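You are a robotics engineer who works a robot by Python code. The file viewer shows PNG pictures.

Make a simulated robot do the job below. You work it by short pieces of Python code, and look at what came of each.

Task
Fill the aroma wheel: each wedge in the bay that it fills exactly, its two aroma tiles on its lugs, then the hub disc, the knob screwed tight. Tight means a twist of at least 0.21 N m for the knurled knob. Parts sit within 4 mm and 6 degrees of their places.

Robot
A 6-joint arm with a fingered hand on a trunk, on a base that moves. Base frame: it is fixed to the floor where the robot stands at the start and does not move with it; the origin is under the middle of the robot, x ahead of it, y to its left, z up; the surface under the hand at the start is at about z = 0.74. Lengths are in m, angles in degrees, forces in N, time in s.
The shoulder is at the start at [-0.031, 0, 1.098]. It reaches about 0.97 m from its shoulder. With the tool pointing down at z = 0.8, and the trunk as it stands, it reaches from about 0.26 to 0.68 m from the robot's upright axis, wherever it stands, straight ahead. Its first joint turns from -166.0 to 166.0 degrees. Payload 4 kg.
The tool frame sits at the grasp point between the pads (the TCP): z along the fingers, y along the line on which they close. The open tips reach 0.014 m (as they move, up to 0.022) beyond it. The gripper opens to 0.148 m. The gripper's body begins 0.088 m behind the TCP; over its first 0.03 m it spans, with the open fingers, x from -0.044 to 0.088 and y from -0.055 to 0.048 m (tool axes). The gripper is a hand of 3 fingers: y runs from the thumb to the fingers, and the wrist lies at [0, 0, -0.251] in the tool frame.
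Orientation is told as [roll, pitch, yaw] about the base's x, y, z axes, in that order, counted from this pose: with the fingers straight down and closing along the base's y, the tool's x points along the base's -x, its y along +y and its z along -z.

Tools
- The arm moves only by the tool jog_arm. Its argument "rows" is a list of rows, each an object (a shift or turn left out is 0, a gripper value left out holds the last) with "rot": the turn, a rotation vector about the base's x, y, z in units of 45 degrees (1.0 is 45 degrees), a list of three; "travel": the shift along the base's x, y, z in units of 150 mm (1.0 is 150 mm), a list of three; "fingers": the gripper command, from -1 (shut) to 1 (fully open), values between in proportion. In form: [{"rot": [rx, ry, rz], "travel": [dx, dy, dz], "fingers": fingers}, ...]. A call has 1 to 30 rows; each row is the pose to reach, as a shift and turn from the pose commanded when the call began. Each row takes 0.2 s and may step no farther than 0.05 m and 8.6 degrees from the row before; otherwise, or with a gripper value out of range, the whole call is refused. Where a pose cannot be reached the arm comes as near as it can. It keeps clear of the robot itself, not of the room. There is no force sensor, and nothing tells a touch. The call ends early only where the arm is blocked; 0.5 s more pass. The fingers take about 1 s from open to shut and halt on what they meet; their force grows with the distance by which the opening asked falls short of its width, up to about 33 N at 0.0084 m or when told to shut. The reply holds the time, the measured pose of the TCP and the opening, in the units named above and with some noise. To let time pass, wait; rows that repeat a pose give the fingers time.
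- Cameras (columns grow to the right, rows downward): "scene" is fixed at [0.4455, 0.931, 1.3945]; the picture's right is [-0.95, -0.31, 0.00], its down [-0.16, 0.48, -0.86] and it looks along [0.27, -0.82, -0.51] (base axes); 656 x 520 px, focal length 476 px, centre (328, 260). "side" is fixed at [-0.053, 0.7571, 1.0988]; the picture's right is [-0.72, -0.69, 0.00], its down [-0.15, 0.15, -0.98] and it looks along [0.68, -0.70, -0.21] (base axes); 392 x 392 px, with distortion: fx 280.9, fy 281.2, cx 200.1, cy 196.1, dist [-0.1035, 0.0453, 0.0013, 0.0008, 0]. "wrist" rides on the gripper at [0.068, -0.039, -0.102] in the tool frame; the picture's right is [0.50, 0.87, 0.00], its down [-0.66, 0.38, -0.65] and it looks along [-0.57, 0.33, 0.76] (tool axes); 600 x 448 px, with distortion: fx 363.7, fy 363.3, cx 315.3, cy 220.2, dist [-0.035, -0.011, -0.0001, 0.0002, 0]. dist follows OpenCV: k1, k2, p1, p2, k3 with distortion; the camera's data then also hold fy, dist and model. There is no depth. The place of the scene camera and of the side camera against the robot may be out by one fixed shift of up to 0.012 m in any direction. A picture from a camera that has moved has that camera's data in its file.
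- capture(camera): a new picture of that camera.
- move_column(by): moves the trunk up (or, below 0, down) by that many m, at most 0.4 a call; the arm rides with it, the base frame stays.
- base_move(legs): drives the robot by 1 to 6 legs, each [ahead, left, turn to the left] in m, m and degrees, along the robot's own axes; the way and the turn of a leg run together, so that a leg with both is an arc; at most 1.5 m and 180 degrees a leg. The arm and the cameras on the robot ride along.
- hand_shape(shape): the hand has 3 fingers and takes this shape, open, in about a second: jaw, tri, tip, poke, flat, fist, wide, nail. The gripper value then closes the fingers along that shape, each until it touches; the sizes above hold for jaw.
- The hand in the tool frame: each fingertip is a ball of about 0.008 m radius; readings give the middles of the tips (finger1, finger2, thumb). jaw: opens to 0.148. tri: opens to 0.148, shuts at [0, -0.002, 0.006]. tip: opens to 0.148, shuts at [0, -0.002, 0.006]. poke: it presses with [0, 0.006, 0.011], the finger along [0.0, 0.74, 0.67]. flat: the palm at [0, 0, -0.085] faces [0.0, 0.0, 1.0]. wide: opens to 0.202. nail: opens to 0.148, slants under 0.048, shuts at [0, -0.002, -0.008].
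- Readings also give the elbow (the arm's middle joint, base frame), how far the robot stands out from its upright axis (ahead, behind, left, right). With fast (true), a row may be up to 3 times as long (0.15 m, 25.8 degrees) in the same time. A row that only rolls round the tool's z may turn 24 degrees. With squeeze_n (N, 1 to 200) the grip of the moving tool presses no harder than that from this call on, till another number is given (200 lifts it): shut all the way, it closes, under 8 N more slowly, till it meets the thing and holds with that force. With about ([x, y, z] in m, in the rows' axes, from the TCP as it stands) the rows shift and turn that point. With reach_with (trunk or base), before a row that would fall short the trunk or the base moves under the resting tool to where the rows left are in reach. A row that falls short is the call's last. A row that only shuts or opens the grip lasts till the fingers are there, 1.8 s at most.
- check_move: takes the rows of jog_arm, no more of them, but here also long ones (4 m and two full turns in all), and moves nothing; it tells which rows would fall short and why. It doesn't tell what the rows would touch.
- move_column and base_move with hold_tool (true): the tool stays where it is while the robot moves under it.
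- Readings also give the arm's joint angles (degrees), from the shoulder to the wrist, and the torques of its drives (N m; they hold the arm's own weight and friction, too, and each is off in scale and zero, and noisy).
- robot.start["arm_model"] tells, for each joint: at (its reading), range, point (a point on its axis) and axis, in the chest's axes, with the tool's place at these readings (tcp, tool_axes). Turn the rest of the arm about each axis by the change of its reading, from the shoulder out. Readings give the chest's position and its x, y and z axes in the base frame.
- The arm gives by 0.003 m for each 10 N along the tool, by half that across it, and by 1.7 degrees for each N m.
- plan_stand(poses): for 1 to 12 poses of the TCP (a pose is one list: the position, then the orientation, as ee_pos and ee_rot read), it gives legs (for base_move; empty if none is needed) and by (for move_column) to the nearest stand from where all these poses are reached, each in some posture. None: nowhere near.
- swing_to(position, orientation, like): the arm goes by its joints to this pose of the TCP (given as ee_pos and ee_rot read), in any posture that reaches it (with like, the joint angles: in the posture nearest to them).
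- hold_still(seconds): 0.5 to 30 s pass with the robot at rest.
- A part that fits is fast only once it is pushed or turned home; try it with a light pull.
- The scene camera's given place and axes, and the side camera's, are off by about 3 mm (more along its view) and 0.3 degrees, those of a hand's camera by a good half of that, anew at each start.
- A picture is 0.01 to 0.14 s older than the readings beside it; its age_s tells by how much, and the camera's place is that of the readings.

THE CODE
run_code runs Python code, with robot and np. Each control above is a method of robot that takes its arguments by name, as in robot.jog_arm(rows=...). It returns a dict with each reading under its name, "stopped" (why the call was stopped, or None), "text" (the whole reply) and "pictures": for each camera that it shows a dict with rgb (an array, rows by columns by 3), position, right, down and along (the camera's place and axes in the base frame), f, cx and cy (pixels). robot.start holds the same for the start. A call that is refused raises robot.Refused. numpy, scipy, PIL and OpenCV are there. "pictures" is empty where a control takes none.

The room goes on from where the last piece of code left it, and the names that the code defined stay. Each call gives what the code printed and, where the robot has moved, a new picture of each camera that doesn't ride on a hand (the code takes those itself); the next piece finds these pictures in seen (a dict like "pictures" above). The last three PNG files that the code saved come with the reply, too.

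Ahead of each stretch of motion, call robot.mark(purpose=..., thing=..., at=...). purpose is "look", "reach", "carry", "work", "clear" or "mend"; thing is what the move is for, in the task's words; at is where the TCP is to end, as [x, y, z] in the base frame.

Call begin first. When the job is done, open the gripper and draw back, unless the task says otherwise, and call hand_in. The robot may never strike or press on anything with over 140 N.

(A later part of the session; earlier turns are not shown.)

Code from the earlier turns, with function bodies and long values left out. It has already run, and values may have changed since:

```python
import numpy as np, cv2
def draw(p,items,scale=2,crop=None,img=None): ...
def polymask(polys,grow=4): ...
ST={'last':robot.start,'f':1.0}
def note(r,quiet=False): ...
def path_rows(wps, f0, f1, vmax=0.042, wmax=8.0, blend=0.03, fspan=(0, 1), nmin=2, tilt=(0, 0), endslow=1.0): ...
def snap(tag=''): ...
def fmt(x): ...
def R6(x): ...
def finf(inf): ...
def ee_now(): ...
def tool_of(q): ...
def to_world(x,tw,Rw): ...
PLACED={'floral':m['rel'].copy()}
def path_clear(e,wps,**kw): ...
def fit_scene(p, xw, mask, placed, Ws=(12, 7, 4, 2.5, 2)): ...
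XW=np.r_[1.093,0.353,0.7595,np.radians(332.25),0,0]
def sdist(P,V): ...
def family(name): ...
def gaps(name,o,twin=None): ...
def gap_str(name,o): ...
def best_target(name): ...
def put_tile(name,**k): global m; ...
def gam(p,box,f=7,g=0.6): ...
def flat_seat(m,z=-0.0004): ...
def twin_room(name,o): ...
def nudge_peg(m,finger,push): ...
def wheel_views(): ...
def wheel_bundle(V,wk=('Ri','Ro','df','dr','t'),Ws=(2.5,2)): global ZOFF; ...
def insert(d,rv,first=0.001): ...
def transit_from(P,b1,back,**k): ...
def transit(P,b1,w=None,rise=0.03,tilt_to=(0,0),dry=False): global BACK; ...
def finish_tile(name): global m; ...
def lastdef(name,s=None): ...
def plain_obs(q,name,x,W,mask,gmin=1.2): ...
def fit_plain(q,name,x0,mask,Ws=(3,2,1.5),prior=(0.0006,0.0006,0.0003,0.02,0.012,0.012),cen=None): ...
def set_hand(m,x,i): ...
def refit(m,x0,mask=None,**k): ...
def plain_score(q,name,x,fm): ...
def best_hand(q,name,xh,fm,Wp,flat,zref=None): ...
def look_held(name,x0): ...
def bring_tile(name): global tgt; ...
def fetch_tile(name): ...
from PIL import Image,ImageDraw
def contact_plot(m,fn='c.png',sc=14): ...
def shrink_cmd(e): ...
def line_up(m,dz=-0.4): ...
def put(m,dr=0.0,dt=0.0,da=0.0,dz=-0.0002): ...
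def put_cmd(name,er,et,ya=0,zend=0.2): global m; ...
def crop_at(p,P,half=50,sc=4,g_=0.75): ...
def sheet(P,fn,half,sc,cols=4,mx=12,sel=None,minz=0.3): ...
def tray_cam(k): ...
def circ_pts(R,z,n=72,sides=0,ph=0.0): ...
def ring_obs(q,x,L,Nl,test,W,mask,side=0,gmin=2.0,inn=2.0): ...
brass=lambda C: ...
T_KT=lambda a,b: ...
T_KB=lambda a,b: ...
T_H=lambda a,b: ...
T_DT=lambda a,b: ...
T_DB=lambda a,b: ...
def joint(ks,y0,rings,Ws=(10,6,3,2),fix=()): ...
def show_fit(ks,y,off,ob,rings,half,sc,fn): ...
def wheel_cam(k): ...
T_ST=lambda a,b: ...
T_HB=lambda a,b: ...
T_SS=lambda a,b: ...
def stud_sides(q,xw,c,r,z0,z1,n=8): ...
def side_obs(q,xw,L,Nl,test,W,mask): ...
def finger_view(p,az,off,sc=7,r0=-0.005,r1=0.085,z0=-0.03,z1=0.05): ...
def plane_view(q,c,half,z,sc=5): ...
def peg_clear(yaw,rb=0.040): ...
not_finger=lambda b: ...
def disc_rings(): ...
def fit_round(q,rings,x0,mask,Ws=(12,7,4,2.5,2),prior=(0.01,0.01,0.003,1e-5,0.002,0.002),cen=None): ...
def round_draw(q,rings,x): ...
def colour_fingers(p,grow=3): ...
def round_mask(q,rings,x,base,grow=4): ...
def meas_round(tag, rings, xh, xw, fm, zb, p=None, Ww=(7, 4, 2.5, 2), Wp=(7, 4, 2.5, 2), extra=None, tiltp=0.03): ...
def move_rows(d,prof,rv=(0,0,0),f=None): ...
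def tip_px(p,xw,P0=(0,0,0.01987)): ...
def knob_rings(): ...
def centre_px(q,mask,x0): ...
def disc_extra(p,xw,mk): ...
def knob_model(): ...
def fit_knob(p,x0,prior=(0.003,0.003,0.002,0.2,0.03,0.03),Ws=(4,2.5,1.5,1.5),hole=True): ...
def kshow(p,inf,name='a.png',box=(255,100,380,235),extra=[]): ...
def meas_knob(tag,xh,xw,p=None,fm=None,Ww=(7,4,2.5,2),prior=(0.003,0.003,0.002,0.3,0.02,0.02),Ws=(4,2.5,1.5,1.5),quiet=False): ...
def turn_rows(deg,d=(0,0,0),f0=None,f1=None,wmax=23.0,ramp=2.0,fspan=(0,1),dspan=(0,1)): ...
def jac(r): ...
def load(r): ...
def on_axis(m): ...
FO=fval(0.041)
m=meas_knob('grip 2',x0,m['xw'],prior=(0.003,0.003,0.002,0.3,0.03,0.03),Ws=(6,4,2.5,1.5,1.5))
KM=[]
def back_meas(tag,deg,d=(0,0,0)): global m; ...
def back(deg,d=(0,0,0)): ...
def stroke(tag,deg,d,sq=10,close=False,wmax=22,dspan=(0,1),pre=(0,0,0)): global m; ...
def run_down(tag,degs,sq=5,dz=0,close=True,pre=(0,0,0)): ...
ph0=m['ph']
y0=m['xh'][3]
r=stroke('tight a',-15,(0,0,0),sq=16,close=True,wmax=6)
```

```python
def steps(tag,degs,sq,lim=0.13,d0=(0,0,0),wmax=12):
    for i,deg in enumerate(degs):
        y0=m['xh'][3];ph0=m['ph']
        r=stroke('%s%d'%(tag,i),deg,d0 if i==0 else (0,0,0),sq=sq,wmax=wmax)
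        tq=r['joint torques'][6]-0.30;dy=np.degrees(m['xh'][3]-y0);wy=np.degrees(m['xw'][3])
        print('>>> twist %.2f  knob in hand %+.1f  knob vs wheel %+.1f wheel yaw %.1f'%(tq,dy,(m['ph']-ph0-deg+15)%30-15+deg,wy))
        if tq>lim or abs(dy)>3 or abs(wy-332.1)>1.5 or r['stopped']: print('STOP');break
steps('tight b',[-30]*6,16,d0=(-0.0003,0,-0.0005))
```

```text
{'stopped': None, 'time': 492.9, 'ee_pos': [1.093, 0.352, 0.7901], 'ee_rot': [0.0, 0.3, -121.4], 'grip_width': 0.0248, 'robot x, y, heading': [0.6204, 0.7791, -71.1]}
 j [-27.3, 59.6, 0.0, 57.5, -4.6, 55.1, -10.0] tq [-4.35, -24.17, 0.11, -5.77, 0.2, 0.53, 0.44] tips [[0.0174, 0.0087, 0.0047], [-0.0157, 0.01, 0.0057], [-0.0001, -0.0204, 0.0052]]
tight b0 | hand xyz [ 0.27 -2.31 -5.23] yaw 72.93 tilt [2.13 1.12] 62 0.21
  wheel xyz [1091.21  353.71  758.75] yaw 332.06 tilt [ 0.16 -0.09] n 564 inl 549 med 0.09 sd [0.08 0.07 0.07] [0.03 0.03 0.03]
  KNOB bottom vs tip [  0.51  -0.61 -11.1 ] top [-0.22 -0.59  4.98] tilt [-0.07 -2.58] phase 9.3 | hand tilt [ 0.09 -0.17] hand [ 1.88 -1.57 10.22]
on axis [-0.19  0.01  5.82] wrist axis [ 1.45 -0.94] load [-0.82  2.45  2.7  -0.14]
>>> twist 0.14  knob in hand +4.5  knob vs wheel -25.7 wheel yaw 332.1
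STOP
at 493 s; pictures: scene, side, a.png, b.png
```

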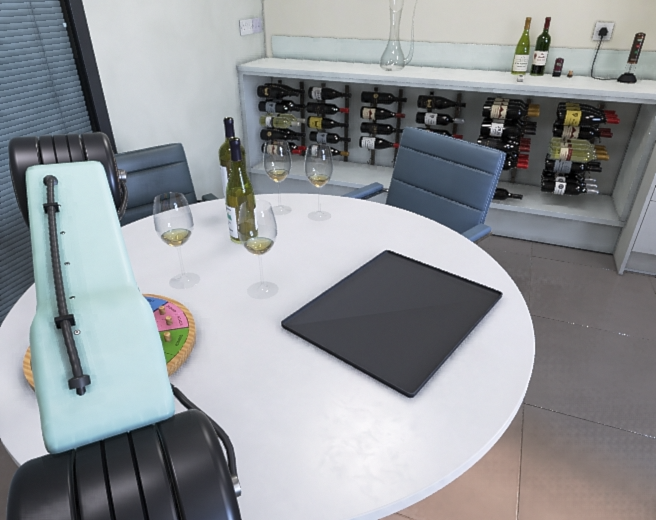

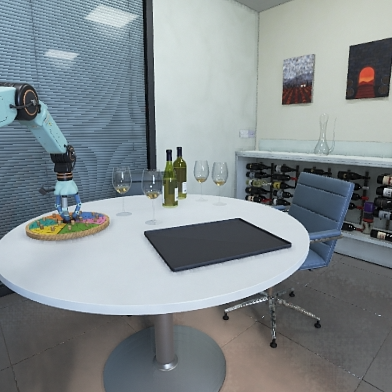

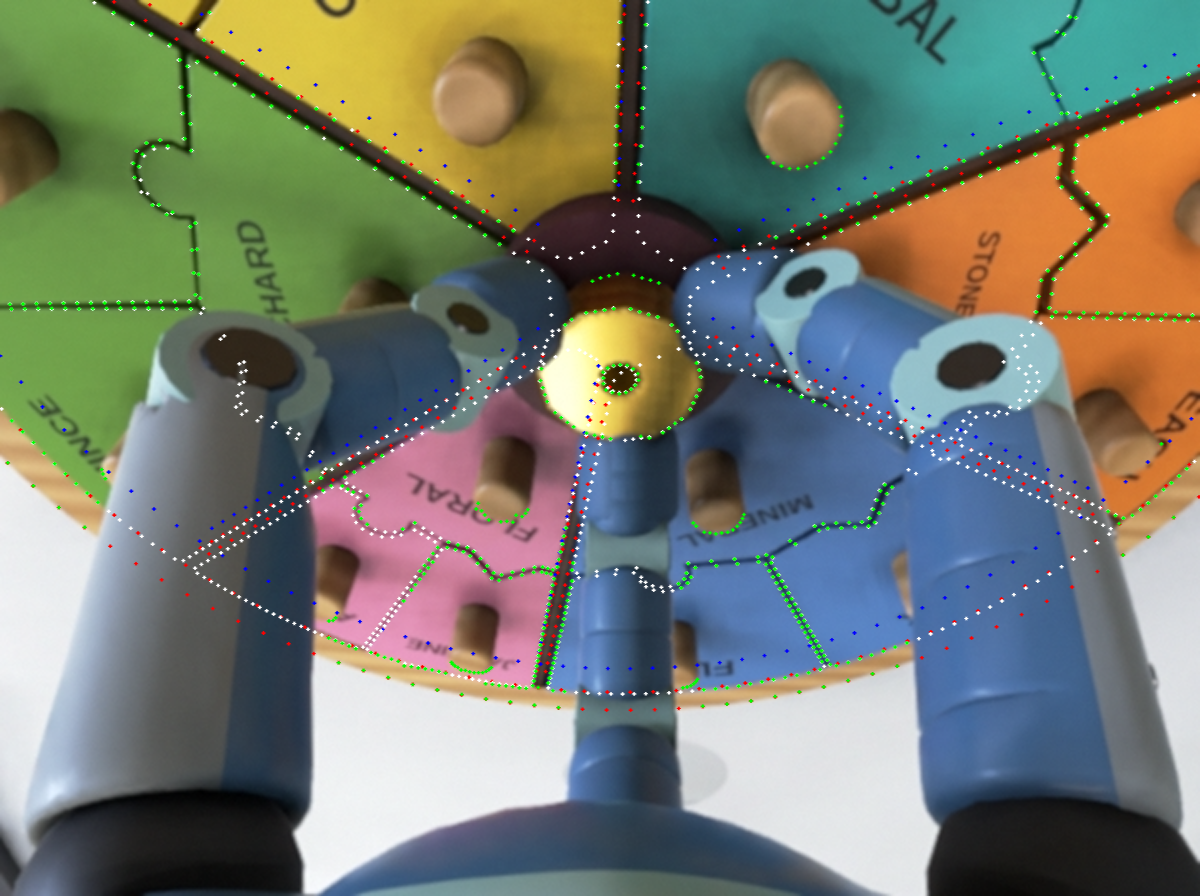

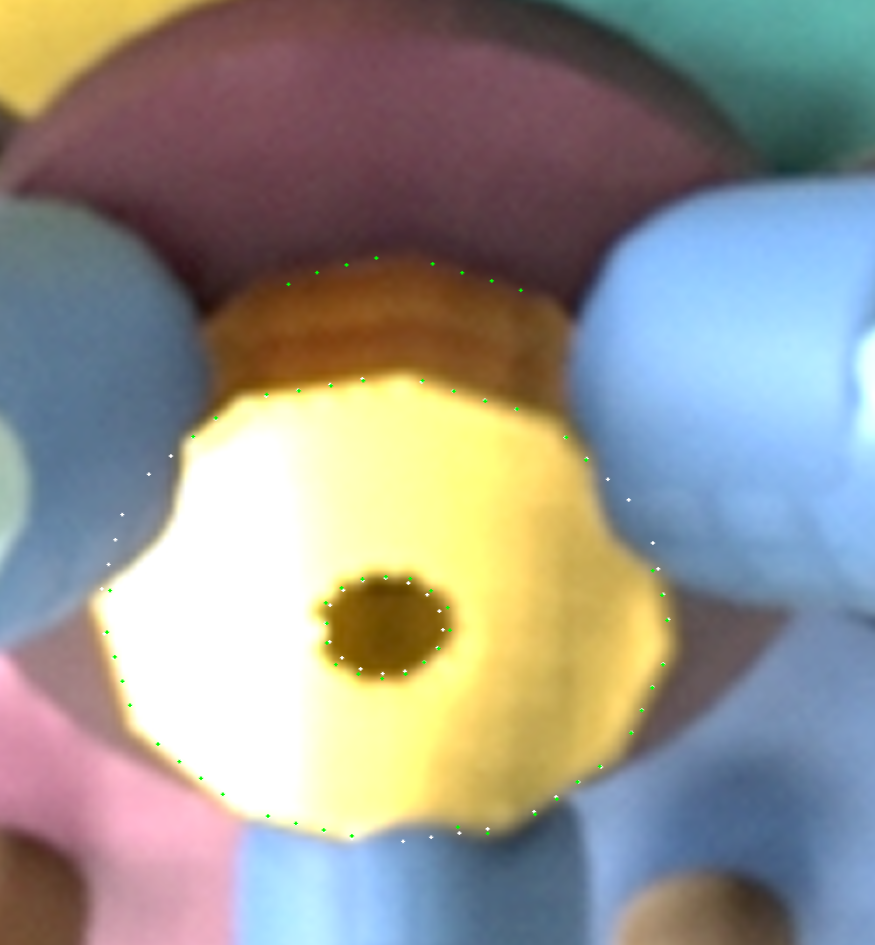

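```python
steps('tight c',[-15],18,lim=0.28,d0=(-0.0002,0,-0.0003),wmax=6)
```

```text
{'stopped': None, 'time': 494.4, 'ee_pos': [1.0928, 0.3518, 0.79], 'ee_rot': [0.0, 0.2, -136.4], 'grip_width': 0.0252, 'robot x, y, heading': [0.6204, 0.7791, -71.1]}
 j [-27.3, 59.5, 0.0, 57.7, -4.7, 54.9, 5.1] tq [-4.67, -23.83, 0.06, -5.55, 0.25, 0.66, 0.56] tips [[0.0174, 0.0087, 0.0047], [-0.0157, 0.01, 0.0057], [-0.0001, -0.0204, 0.0052]]
tight c0 | hand xyz [ 0.47 -2.32 -5.47] yaw 71.63 tilt [1.12 0.99] 62 0.17
  wheel xyz [1092.91  353.68  759.44] yaw 331.96 tilt [0.23 0.  ] n 565 inl 553 med 0.09 sd [0.08 0.08 0.07] [0.04 0.03 0.03]
  KNOB bottom vs tip [  0.03  -0.79 -11.55] top [-0.4  -0.72  4.54] tilt [-0.24 -1.53] phase -6.8 | hand tilt [-0.11 -0.04] hand [ 1.54 -2.06 10.02]
on axis [-0.15  0.05  5.66] wrist axis [ 1.28 -1.34] load [-0.95  3.06  2.62 -0.25]
>>> twist 0.26  knob in hand -1.3  knob vs wheel -16.1 wheel yaw 332.0
at 494 s; pictures: scene, side, a.png, b.png
```

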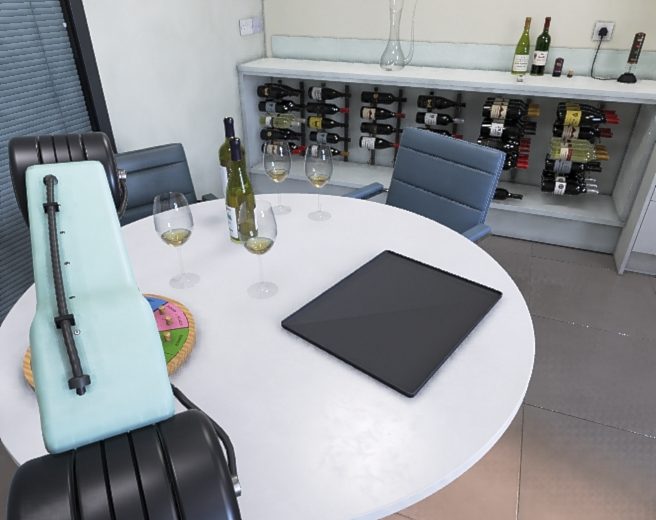

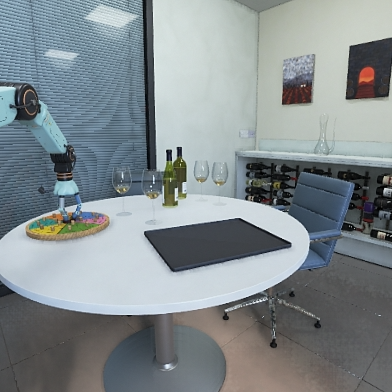

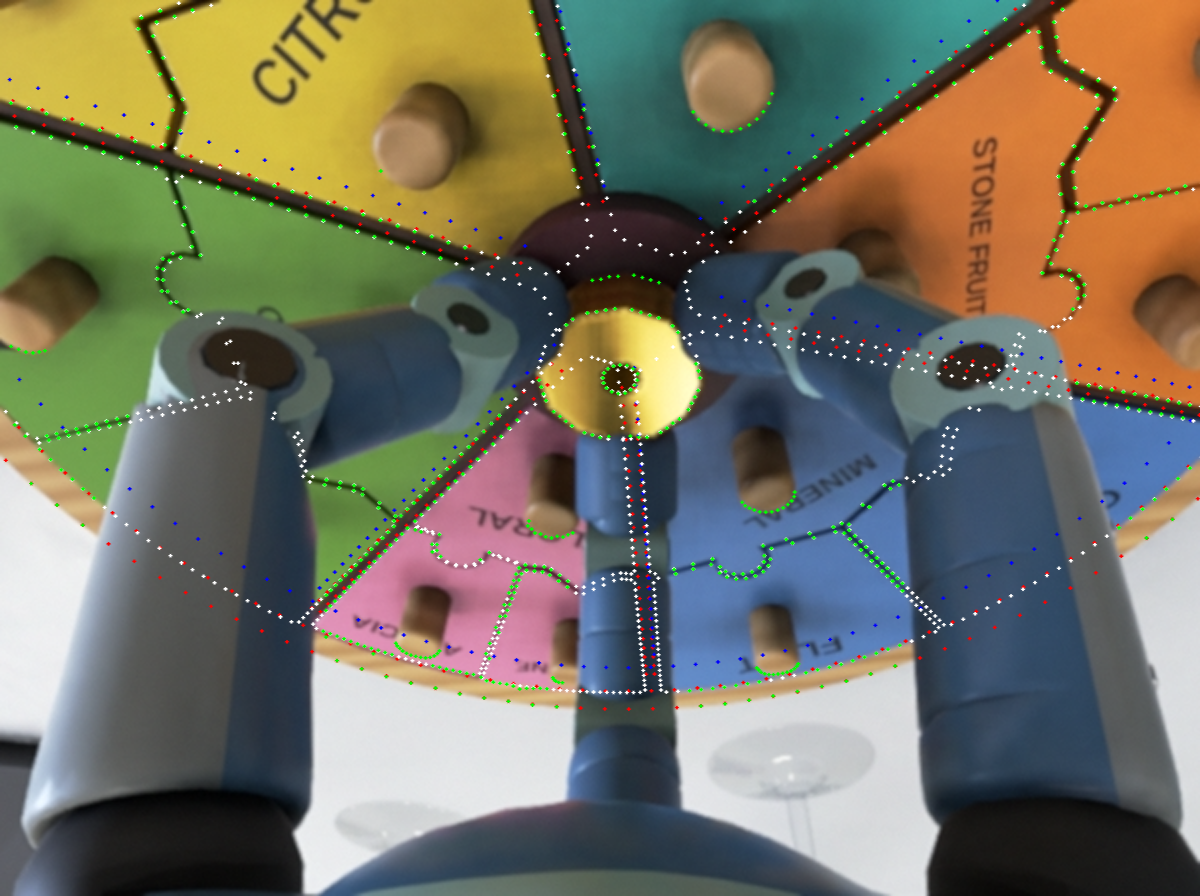

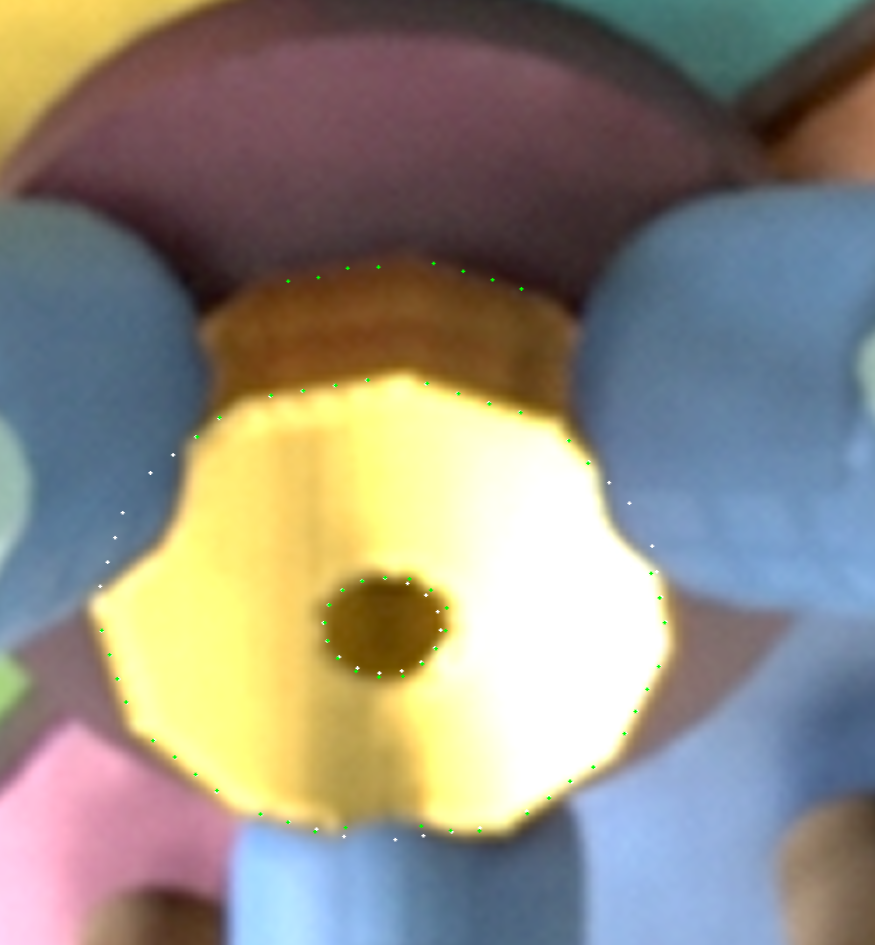

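```python
steps('tight d',[-14],18,lim=0.3,wmax=5)
```

```text
{'stopped': None, 'time': 495.9, 'ee_pos': [1.0927, 0.3519, 0.79], 'ee_rot': [0.2, 0.0, -150.2], 'grip_width': 0.0249, 'robot x, y, heading': [0.6204, 0.7791, -71.1]}
 j [-27.4, 59.4, 0.0, 57.8, -5.0, 54.9, 19.1] tq [-6.54, -24.0, 0.09, -4.97, 0.8, 0.66, 0.61] tips [[0.0174, 0.0087, 0.0047], [-0.0157, 0.01, 0.0057], [-0.0001, -0.0204, 0.0052]]
tight d0 | hand xyz [ 0.05 -2.69 -4.62] yaw 71.88 tilt [0.47 0.83] 63 0.2
  wheel xyz [1092.62  353.87  758.62] yaw 331.96 tilt [ 0.14 -0.09] n 595 inl 585 med 0.10 sd [0.08 0.08 0.07] [0.04 0.03 0.03]
  KNOB bottom vs tip [ -0.07  -0.09 -10.59] top [-0.32 -0.04  5.5 ] tilt [-0.16 -0.87] phase 9.6 | hand tilt [-0.16  0.07] hand [ 1.07 -2.34 10.13]
on axis [-0.21  0.13  5.79] wrist axis [ 0.99 -1.58] load [ 0.73  5.16  2.45 -0.29]
>>> twist 0.31  knob in hand +0.2  knob vs wheel -13.6 wheel yaw 332.0
STOP
at 496 s; pictures: scene, side, a.png, b.png
```

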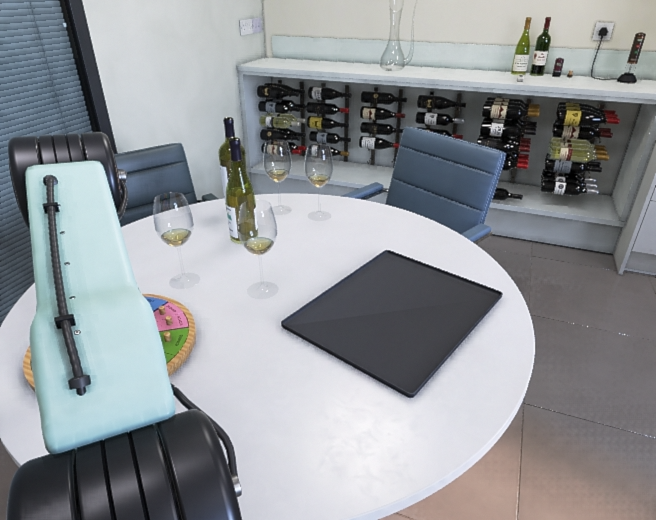

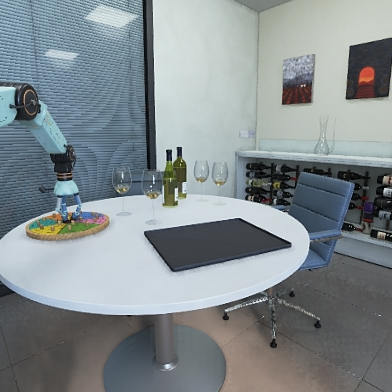

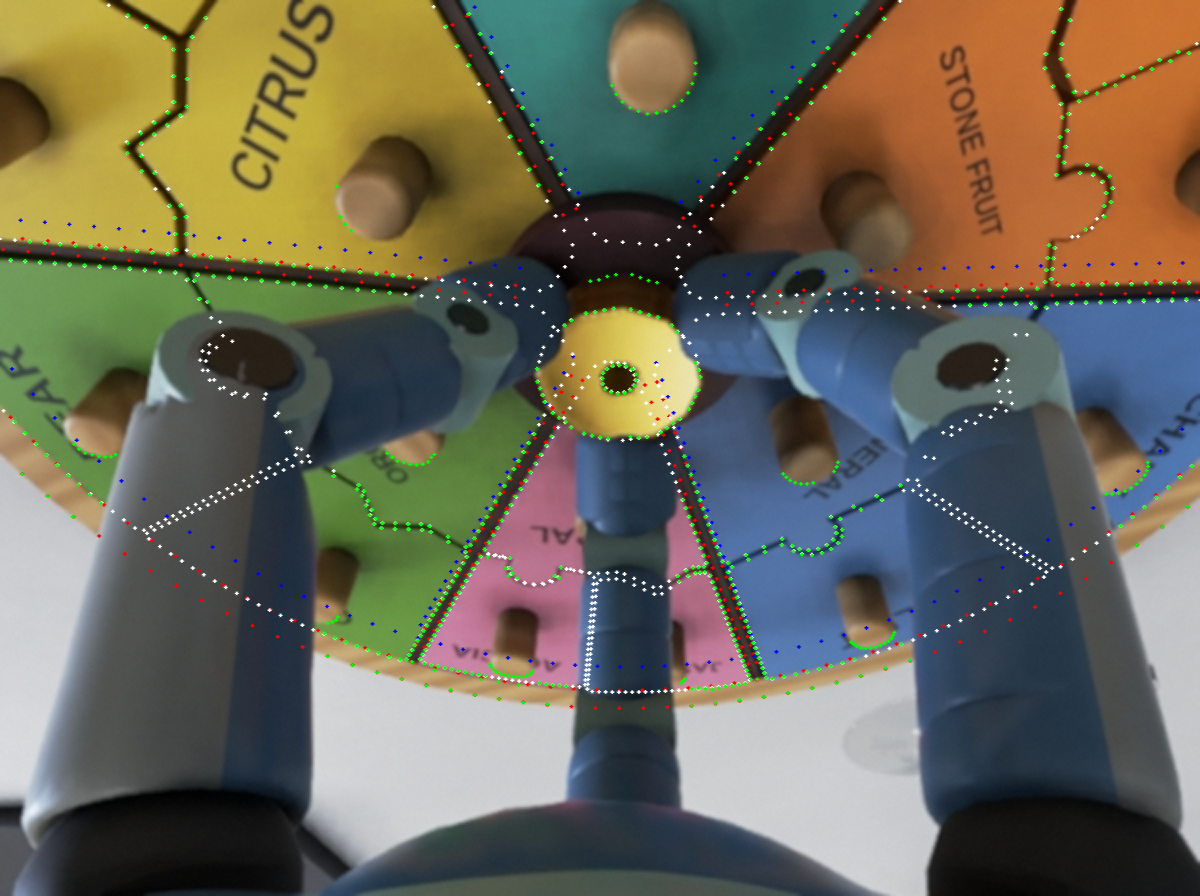

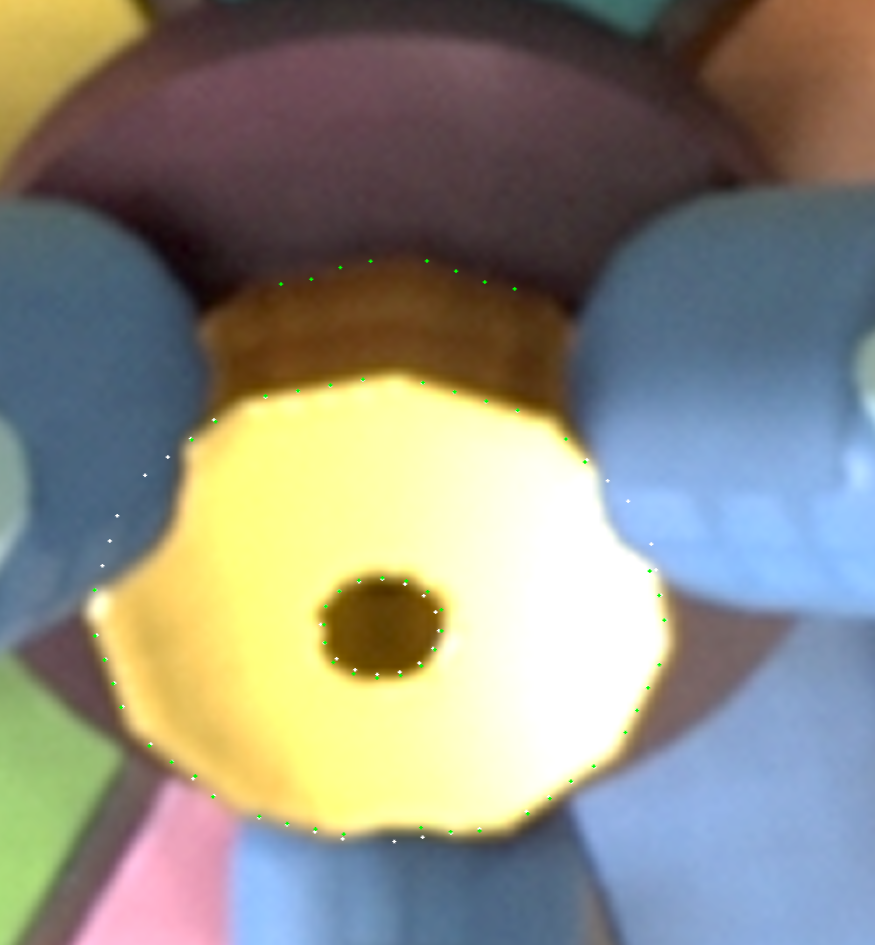

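```python
tq=[]
for i in range(3):
    r=note(robot.hold_still(seconds=0.5),True);tq.append(r['joint torques'][6]-0.299)
print(np.round(tq,2),np.mean(tq),r['joint torques'],r['ee_rot'])
```

```text
[0.28 0.26 0.3 ] 0.28099999999999997 [-6.36, -24.16, 0.34, -5.79, 0.86, 0.62, 0.6] [0.2, 0.0, -150.2]
at 498 s; pictures: scene, side
```

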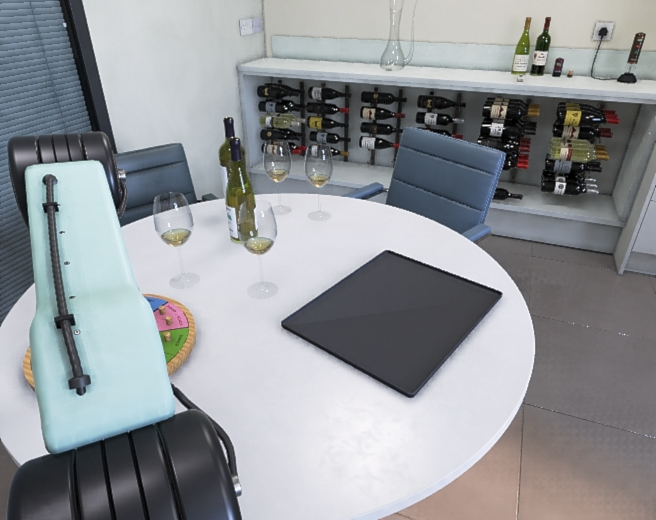

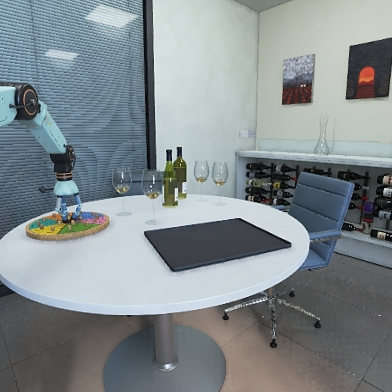

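```python
steps('tight e',[-12],18,lim=0.3,d0=(0,-0.0004,0),wmax=5)
r=note(robot.hold_still(seconds=0.5),True);print(r['joint torques'][6]-0.299)
```

```text
{'stopped': None, 'time': 499.0, 'ee_pos': [1.0932, 0.3506, 0.7883], 'ee_rot': [0.0, 0.3, -162.3], 'grip_width': 0.0254, 'robot x, y, heading': [0.6204, 0.7792, -71.1]}
 j [-27.2, 59.5, 0.0, 57.8, -4.6, 54.8, 30.9] tq [-5.94, -22.99, 0.15, -5.99, 0.71, 0.19, 0.66] tips [[0.0168, 0.0092, 0.0056], [-0.0157, 0.01, 0.0057], [-0.0002, -0.0202, 0.0054]]
tight e0 | hand xyz [-0.33 -2.83 -4.04] yaw 72.81 tilt [-0.07  0.35] 63 0.19
  wheel xyz [1092.83  354.01  760.18] yaw 332.20 tilt [ 0.12 -0.2 ] n 533 inl 523 med 0.08 sd [0.1  0.08 0.08] [0.04 0.03 0.03]
  KNOB bottom vs tip [  0.15   0.21 -10.08] top [0.03 0.17 6.02] tilt [ 0.15 -0.43] phase -1.7 | hand tilt [-0.02 -0.12] hand [ 0.56 -2.63 10.07]
on axis [-0.07  0.07  5.83] wrist axis [ 0.64 -1.87] load [ 1.79  3.25  1.02 -0.35]
>>> twist 0.36  knob in hand +0.9  knob vs wheel -11.4 wheel yaw 332.2
STOP
0.321
at 500 s; pictures: scene, side, a.png, b.png
```

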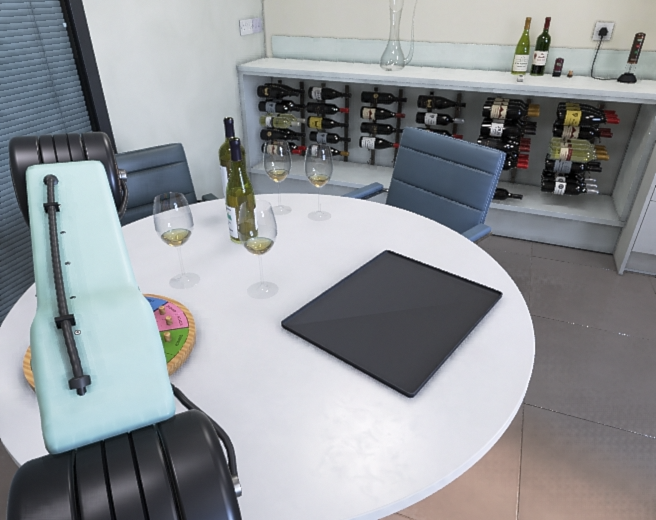

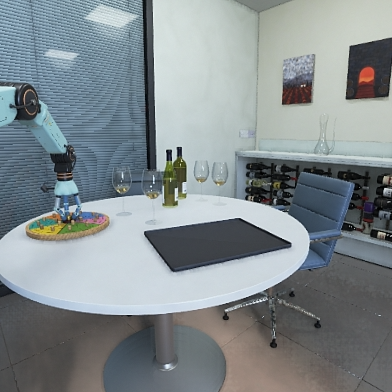

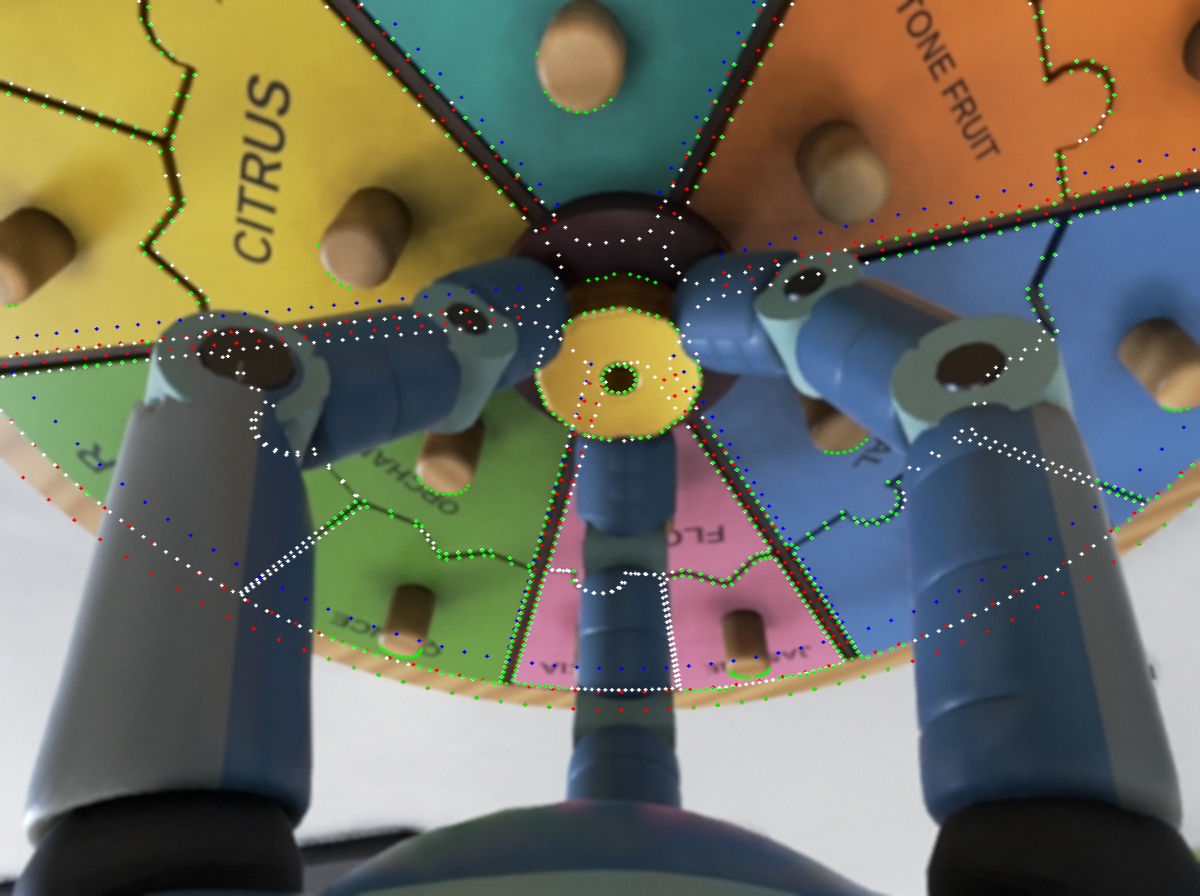

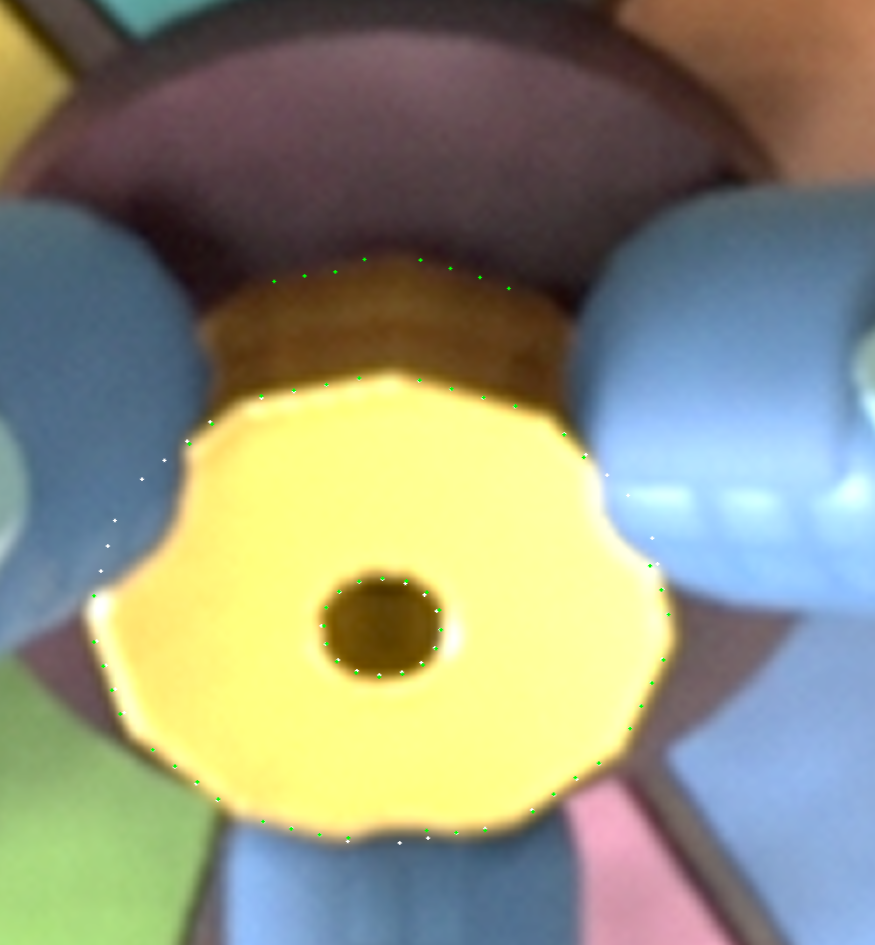

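```python
M_T=m;e=ee_now()
wps=[[0,0,0.045,0],[0.0,0.10,0.19,0]]
rows=[{'fingers':FO,'travel':[0,0,z/0.15]} for z in (0.0005,0.001,0.0015)]
pr=path_rows(wps,FO,1.0,vmax=0.04,blend=0.03,fspan=(0.25,0.9))
rows+=pr;print(len(rows),[round(r_['travel'][2]*150,1) for r_ in rows],[round(r_['fingers'],2) for r_ in rows])
print(robot.check_move(rows=rows)['text'],path_clear(e,wps,blend=0.03))
robot.mark(purpose='clear',thing='knurled knob',at=[float(v) for v in e[:3]+wps[-1][:3]])
r=note(robot.jog_arm(rows=rows,squeeze_n=18));ST['f']=1.0
p=snap('final');draw(p,[],2).save('a.png')
```

```text
11 [0.5, 1.0, 1.5, 13.1, 42.2, 73.9, 103.5, 133.2, 162.8, 182.6, 190.0] [-0.45, -0.45, -0.45, -0.45, -0.45, -0.21, 0.16, 0.52, 0.89, 1.0, 1.0]
every row is in reach
fingertips at the last pose, as now bent (base frame): [[1.113, 0.448, 0.974], [1.082, 0.438, 0.973], [1.088, 0.471, 0.974]] 0.14460626442528424
{'stopped': None, 'time': 503.5, 'ee_pos': [1.0944, 0.4514, 0.9785], 'ee_rot': [-0.2, 0.4, -162.5], 'grip_width': 0.1466, 'robot x, y, heading': [0.6204, 0.7791, -71.1]}
 j [-35.6, 34.2, 0.0, 75.8, -5.4, 62.7, 39.3] tq [-3.6, -19.54, 0.33, -6.14, -0.07, -0.07, 0.28] tips [[0.072, 0.0405, 0.0061], [-0.0712, 0.0412, 0.0056], [0.0, -0.0818, 0.005]]
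at 504 s; pictures: scene, side, a.png
```

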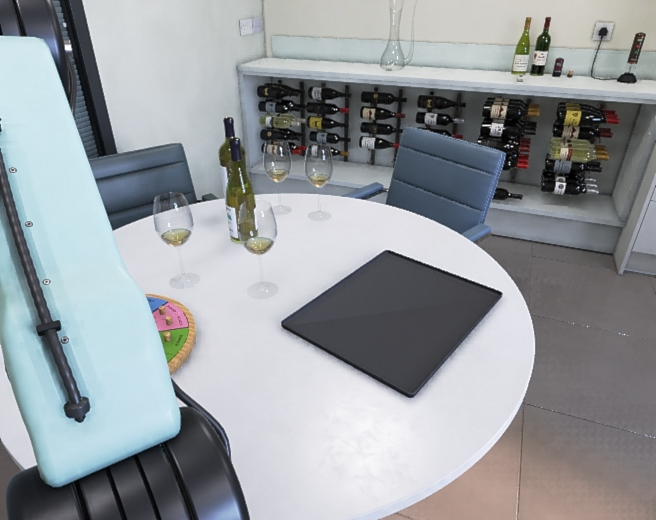

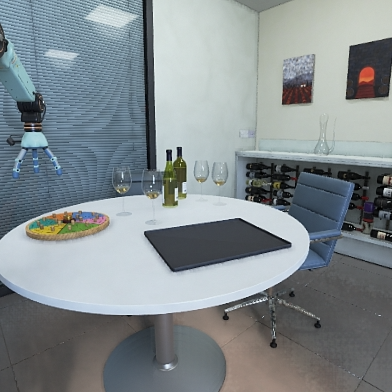

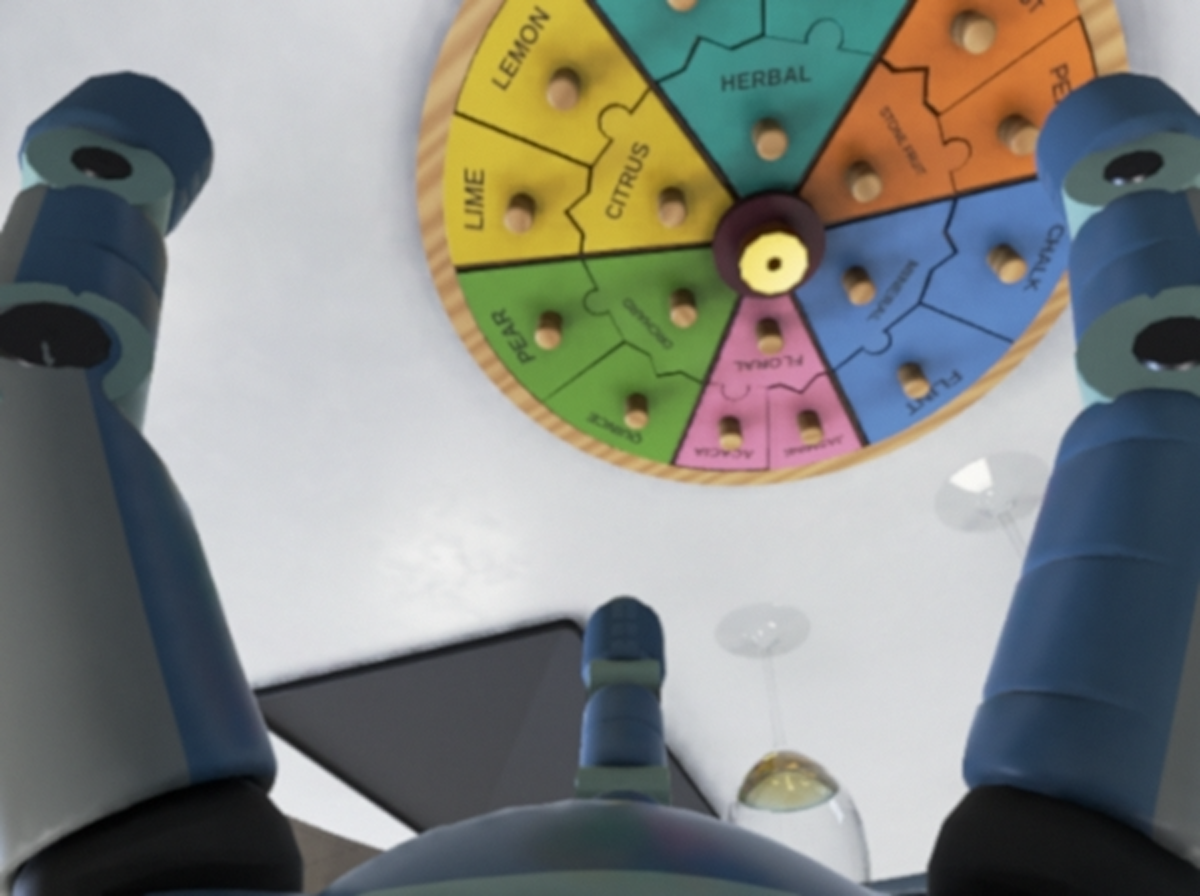

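```python
tw,Rw=tool_of(p);xw=M_T['xw'].copy()
mk=polymask([np.array([[0,30],[110,30],[110,200],[160,448],[0,448]]),np.array([[515,30],[600,30],[600,448],[460,448]]),np.array([[285,295],[340,295],[340,448],[285,448]])])
X=np.r_[xw[:3]+[0,0,0.0255],0,0,0];mk=round_mask(p,knob_rings(),X,disc_extra(p,xw,mk))
xw,iw=fit_scene(p,xw,mk,list(PLACED),Ws=(9,5,3,2));print(fmt(xw),finf(iw),'start',fmt(XW))
top=xw[:3]+R6(xw)@[0,0,0.0255];yaw=np.arctan2(Rw[1,0],Rw[0,0])
x0=np.r_[Rw.T@(top-tw),xw[3]+np.radians(M_T['ph'])-yaw,0,0]
for dp in (0,10,-10):
    y0=x0.copy();y0[3]+=np.radians(dp)
    xk,ik=fit_knob(p,y0,prior=(0.003,0.003,0.001,0.5,0.005,0.005),Ws=(2.5,1.5,1.5,1.5),hole=False);xp=to_world(xk,tw,Rw)
    print('knob',np.round((xp[:3]-top)*1000,1),'phase %.1f (held: %.1f)'%((np.degrees(xp[3]-xw[3])+15)%30-15,M_T['ph']),ik['n'],round(ik['med'],2))
best={}
for m_ in KM[-16:]+[{'iw':iw}]:
    for k,v in m_['iw']['now'].items():
        if v[3]>=25: best.setdefault(k,[]).append(v[:3])
print({k:[round(float(a),1) for a in np.median(v,0)] for k,v in best.items()},len(best),len(PLACED))
print({k:np.round(v,4).tolist() if not isinstance(v,dict) else v for k,v in PLACED.items()})
a=robot.start['pictures'];b=seen
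Image.fromarray(np.hstack([a['scene']['rgb'],b['scene']['rgb']])).save('b.png')
Image.fromarray(cv2.resize(np.hstack([a['side']['rgb'],b['side']['rgb']]),None,fx=2,fy=2,interpolation=cv2.INTER_CUBIC)).save('c.png')
draw(p,[(ik['uv'],(255,0,0))],10,(350,90,425,160)).save('a.png')
```

```text
xyz [1092.55  354.19  757.91] yaw 332.13 tilt [ 0.11 -0.02] n 1027 inl 1001 med 0.13 sd [0.09 0.09 0.17] [0.04 0.06 0.07] start xyz [1093.   353.   759.5] yaw 332.25 tilt [0. 0.]
knob [1.1 3.4 6.6] phase -2.0 (held: -1.7) 51 0.1
knob [1.1 3.5 6.8] phase -0.5 (held: -1.7) 50 0.1
knob [1.1 3.6 6.9] phase -3.5 (held: -1.7) 51 0.1
{'floral': [-0.8, 0.1, -0.1], 'stone': [-0.7, -0.4, -0.0], 'citrus': [-0.3, 0.1, -0.1], 'herbal': [-0.2, -0.2, 0.4], 'orchard': [-0.0, -0.2, 0.1], 'mineral': [-0.1, -0.2, 0.4], 'pear': [0.5, -0.1, 0.8], 'jasmine': [0.7, -0.0, 0.2], 'quince': [0.5, 0.5, -0.2], 'acacia': [-1.2, -0.3, 0.2], 'chalk': [1.1, 0.6, 0.2], 'flint': [1.2, 0.5, 0.2], 'fennel': [-0.1, -0.5, 0.1], 'peach': [-0.4, -0.1, -0.0], 'thyme': [0.5, 0.3, 0.2], 'lemon': [0.5, -0.5, -0.1], 'lime': [1.1, 0.3, 0.1], 'apricot': [1.0, -0.1, 0.0]} 18 18
{'floral': [-0.7918, 0.1871, 1.0157, -0.1922, -0.3934, 0.0711], 'stone': [-0.9251, -0.3384, -0.1772, -0.1168, 0.2616, -0.1956], 'citrus': [-0.3055, -0.0603, -0.2401, -0.0564, -0.1807, 0.0429], 'herbal': [-0.36, -0.2801, -0.3404, 0.4101, -0.0484, 0.0794], 'orchard': [-0.2584, -0.0271, -0.8744, 0.1129, 0.1379, -0.0041], 'mineral': [-0.3, -0.35, -0.2454, -0.1, -0.058, 0.2398], 'pear': [-0.0008, -0.0167, -0.4079, 0.939, 0.0, 0.0025], 'fennel': [0.058, -0.5366, -0.0967, 0.1685, 0.002, 0.0015], 'peach': [-0.8, 0.0, -0.1066, 0.0, 0.0006, -0.0021], 'jasmine': [0.3802, -0.0444, -0.0992, 0.1789, -0.0029, 0.0008], 'thyme': [0.542, 0.6275, -0.0922, 0.1861, -0.0042, -0.0018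], 'quince': [0.6608, 0.5513, -0.0936, -0.0237, 0.0002, -0.0049], 'lemon': [0.2567, -0.6368, 0.0, -0.0645, 0.0, 0.0], 'lime': [0.721, 0.3317, -0.0985, 0.0823, 0.0, 0.0005], 'acacia': [-1.0953, -0.3578, -0.1066, 0.1767, 0.0004, 0.005], 'apricot': [1.021, -0.0641, -0.098, -0.0059, -0.0004, 0.0006], 'chalk': [0.9, 0.5, -0.1, 0.1, 0.0, 0.0], 'flint': [1.0728, 0.59, -0.0989, 0.156, -0.0052, -0.0013]}
at 504 s; pictures: b.png, c.png, a.png
```

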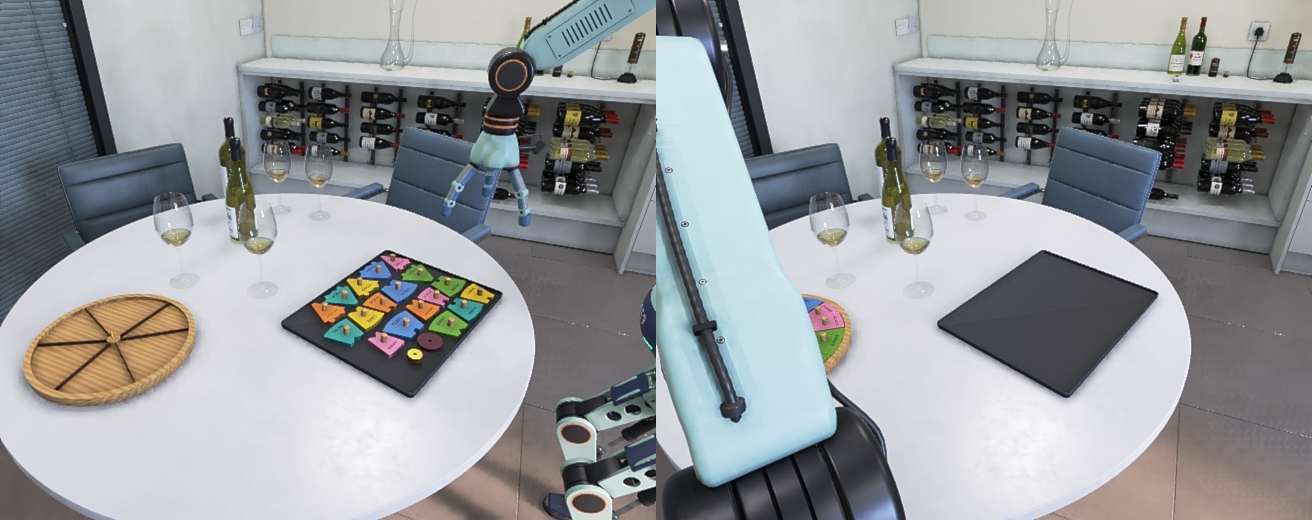

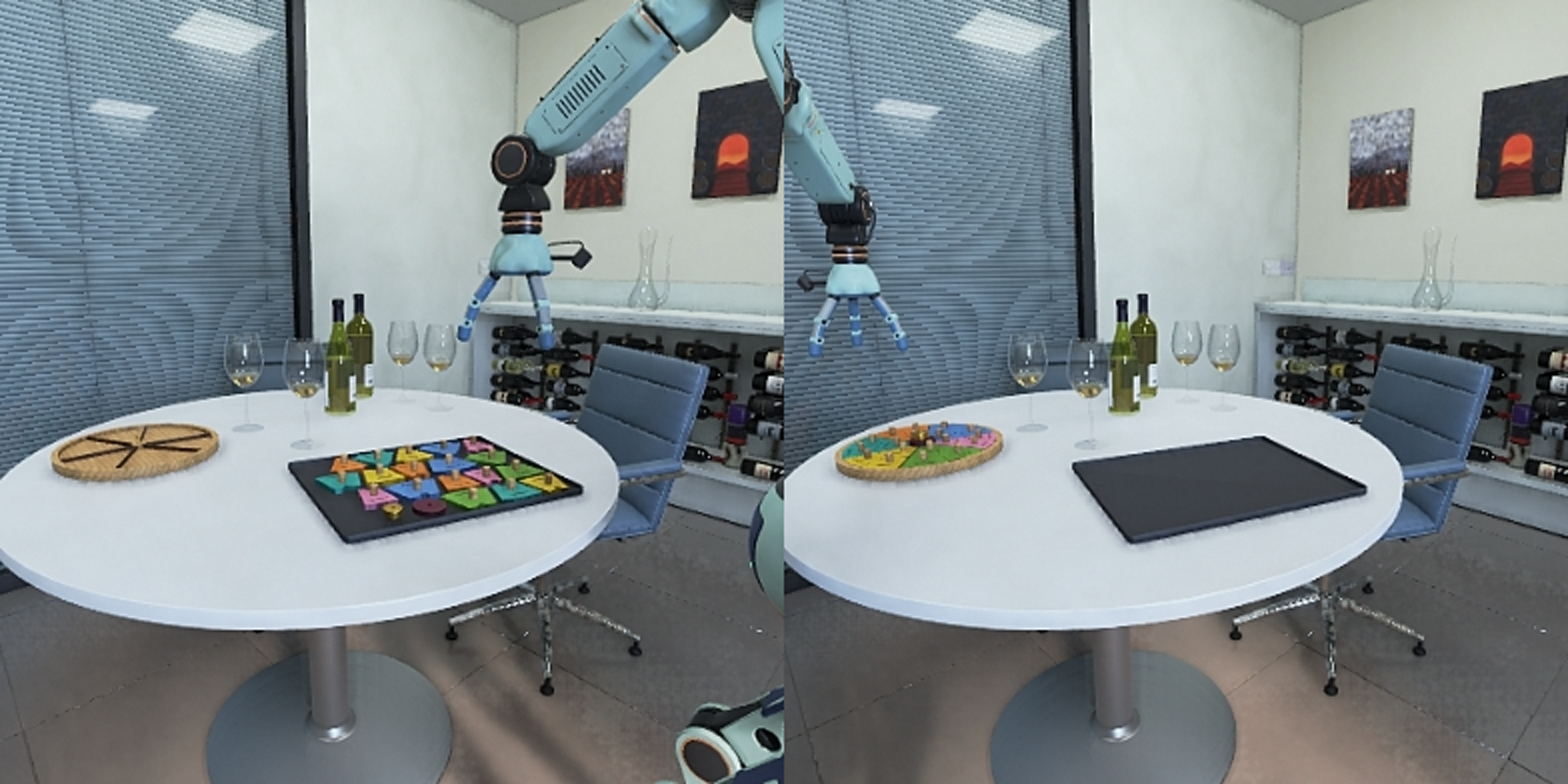

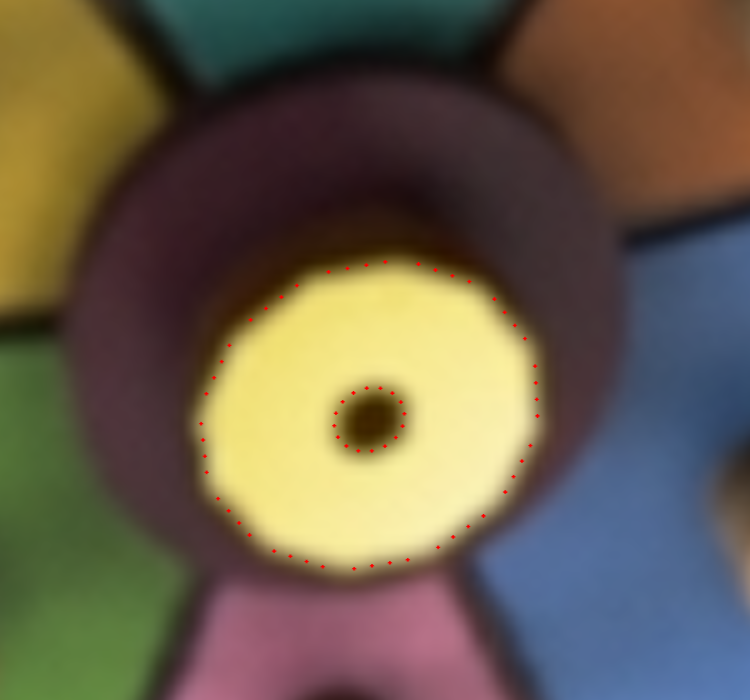

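Request:
hand_in()

```text
Handed in.
```

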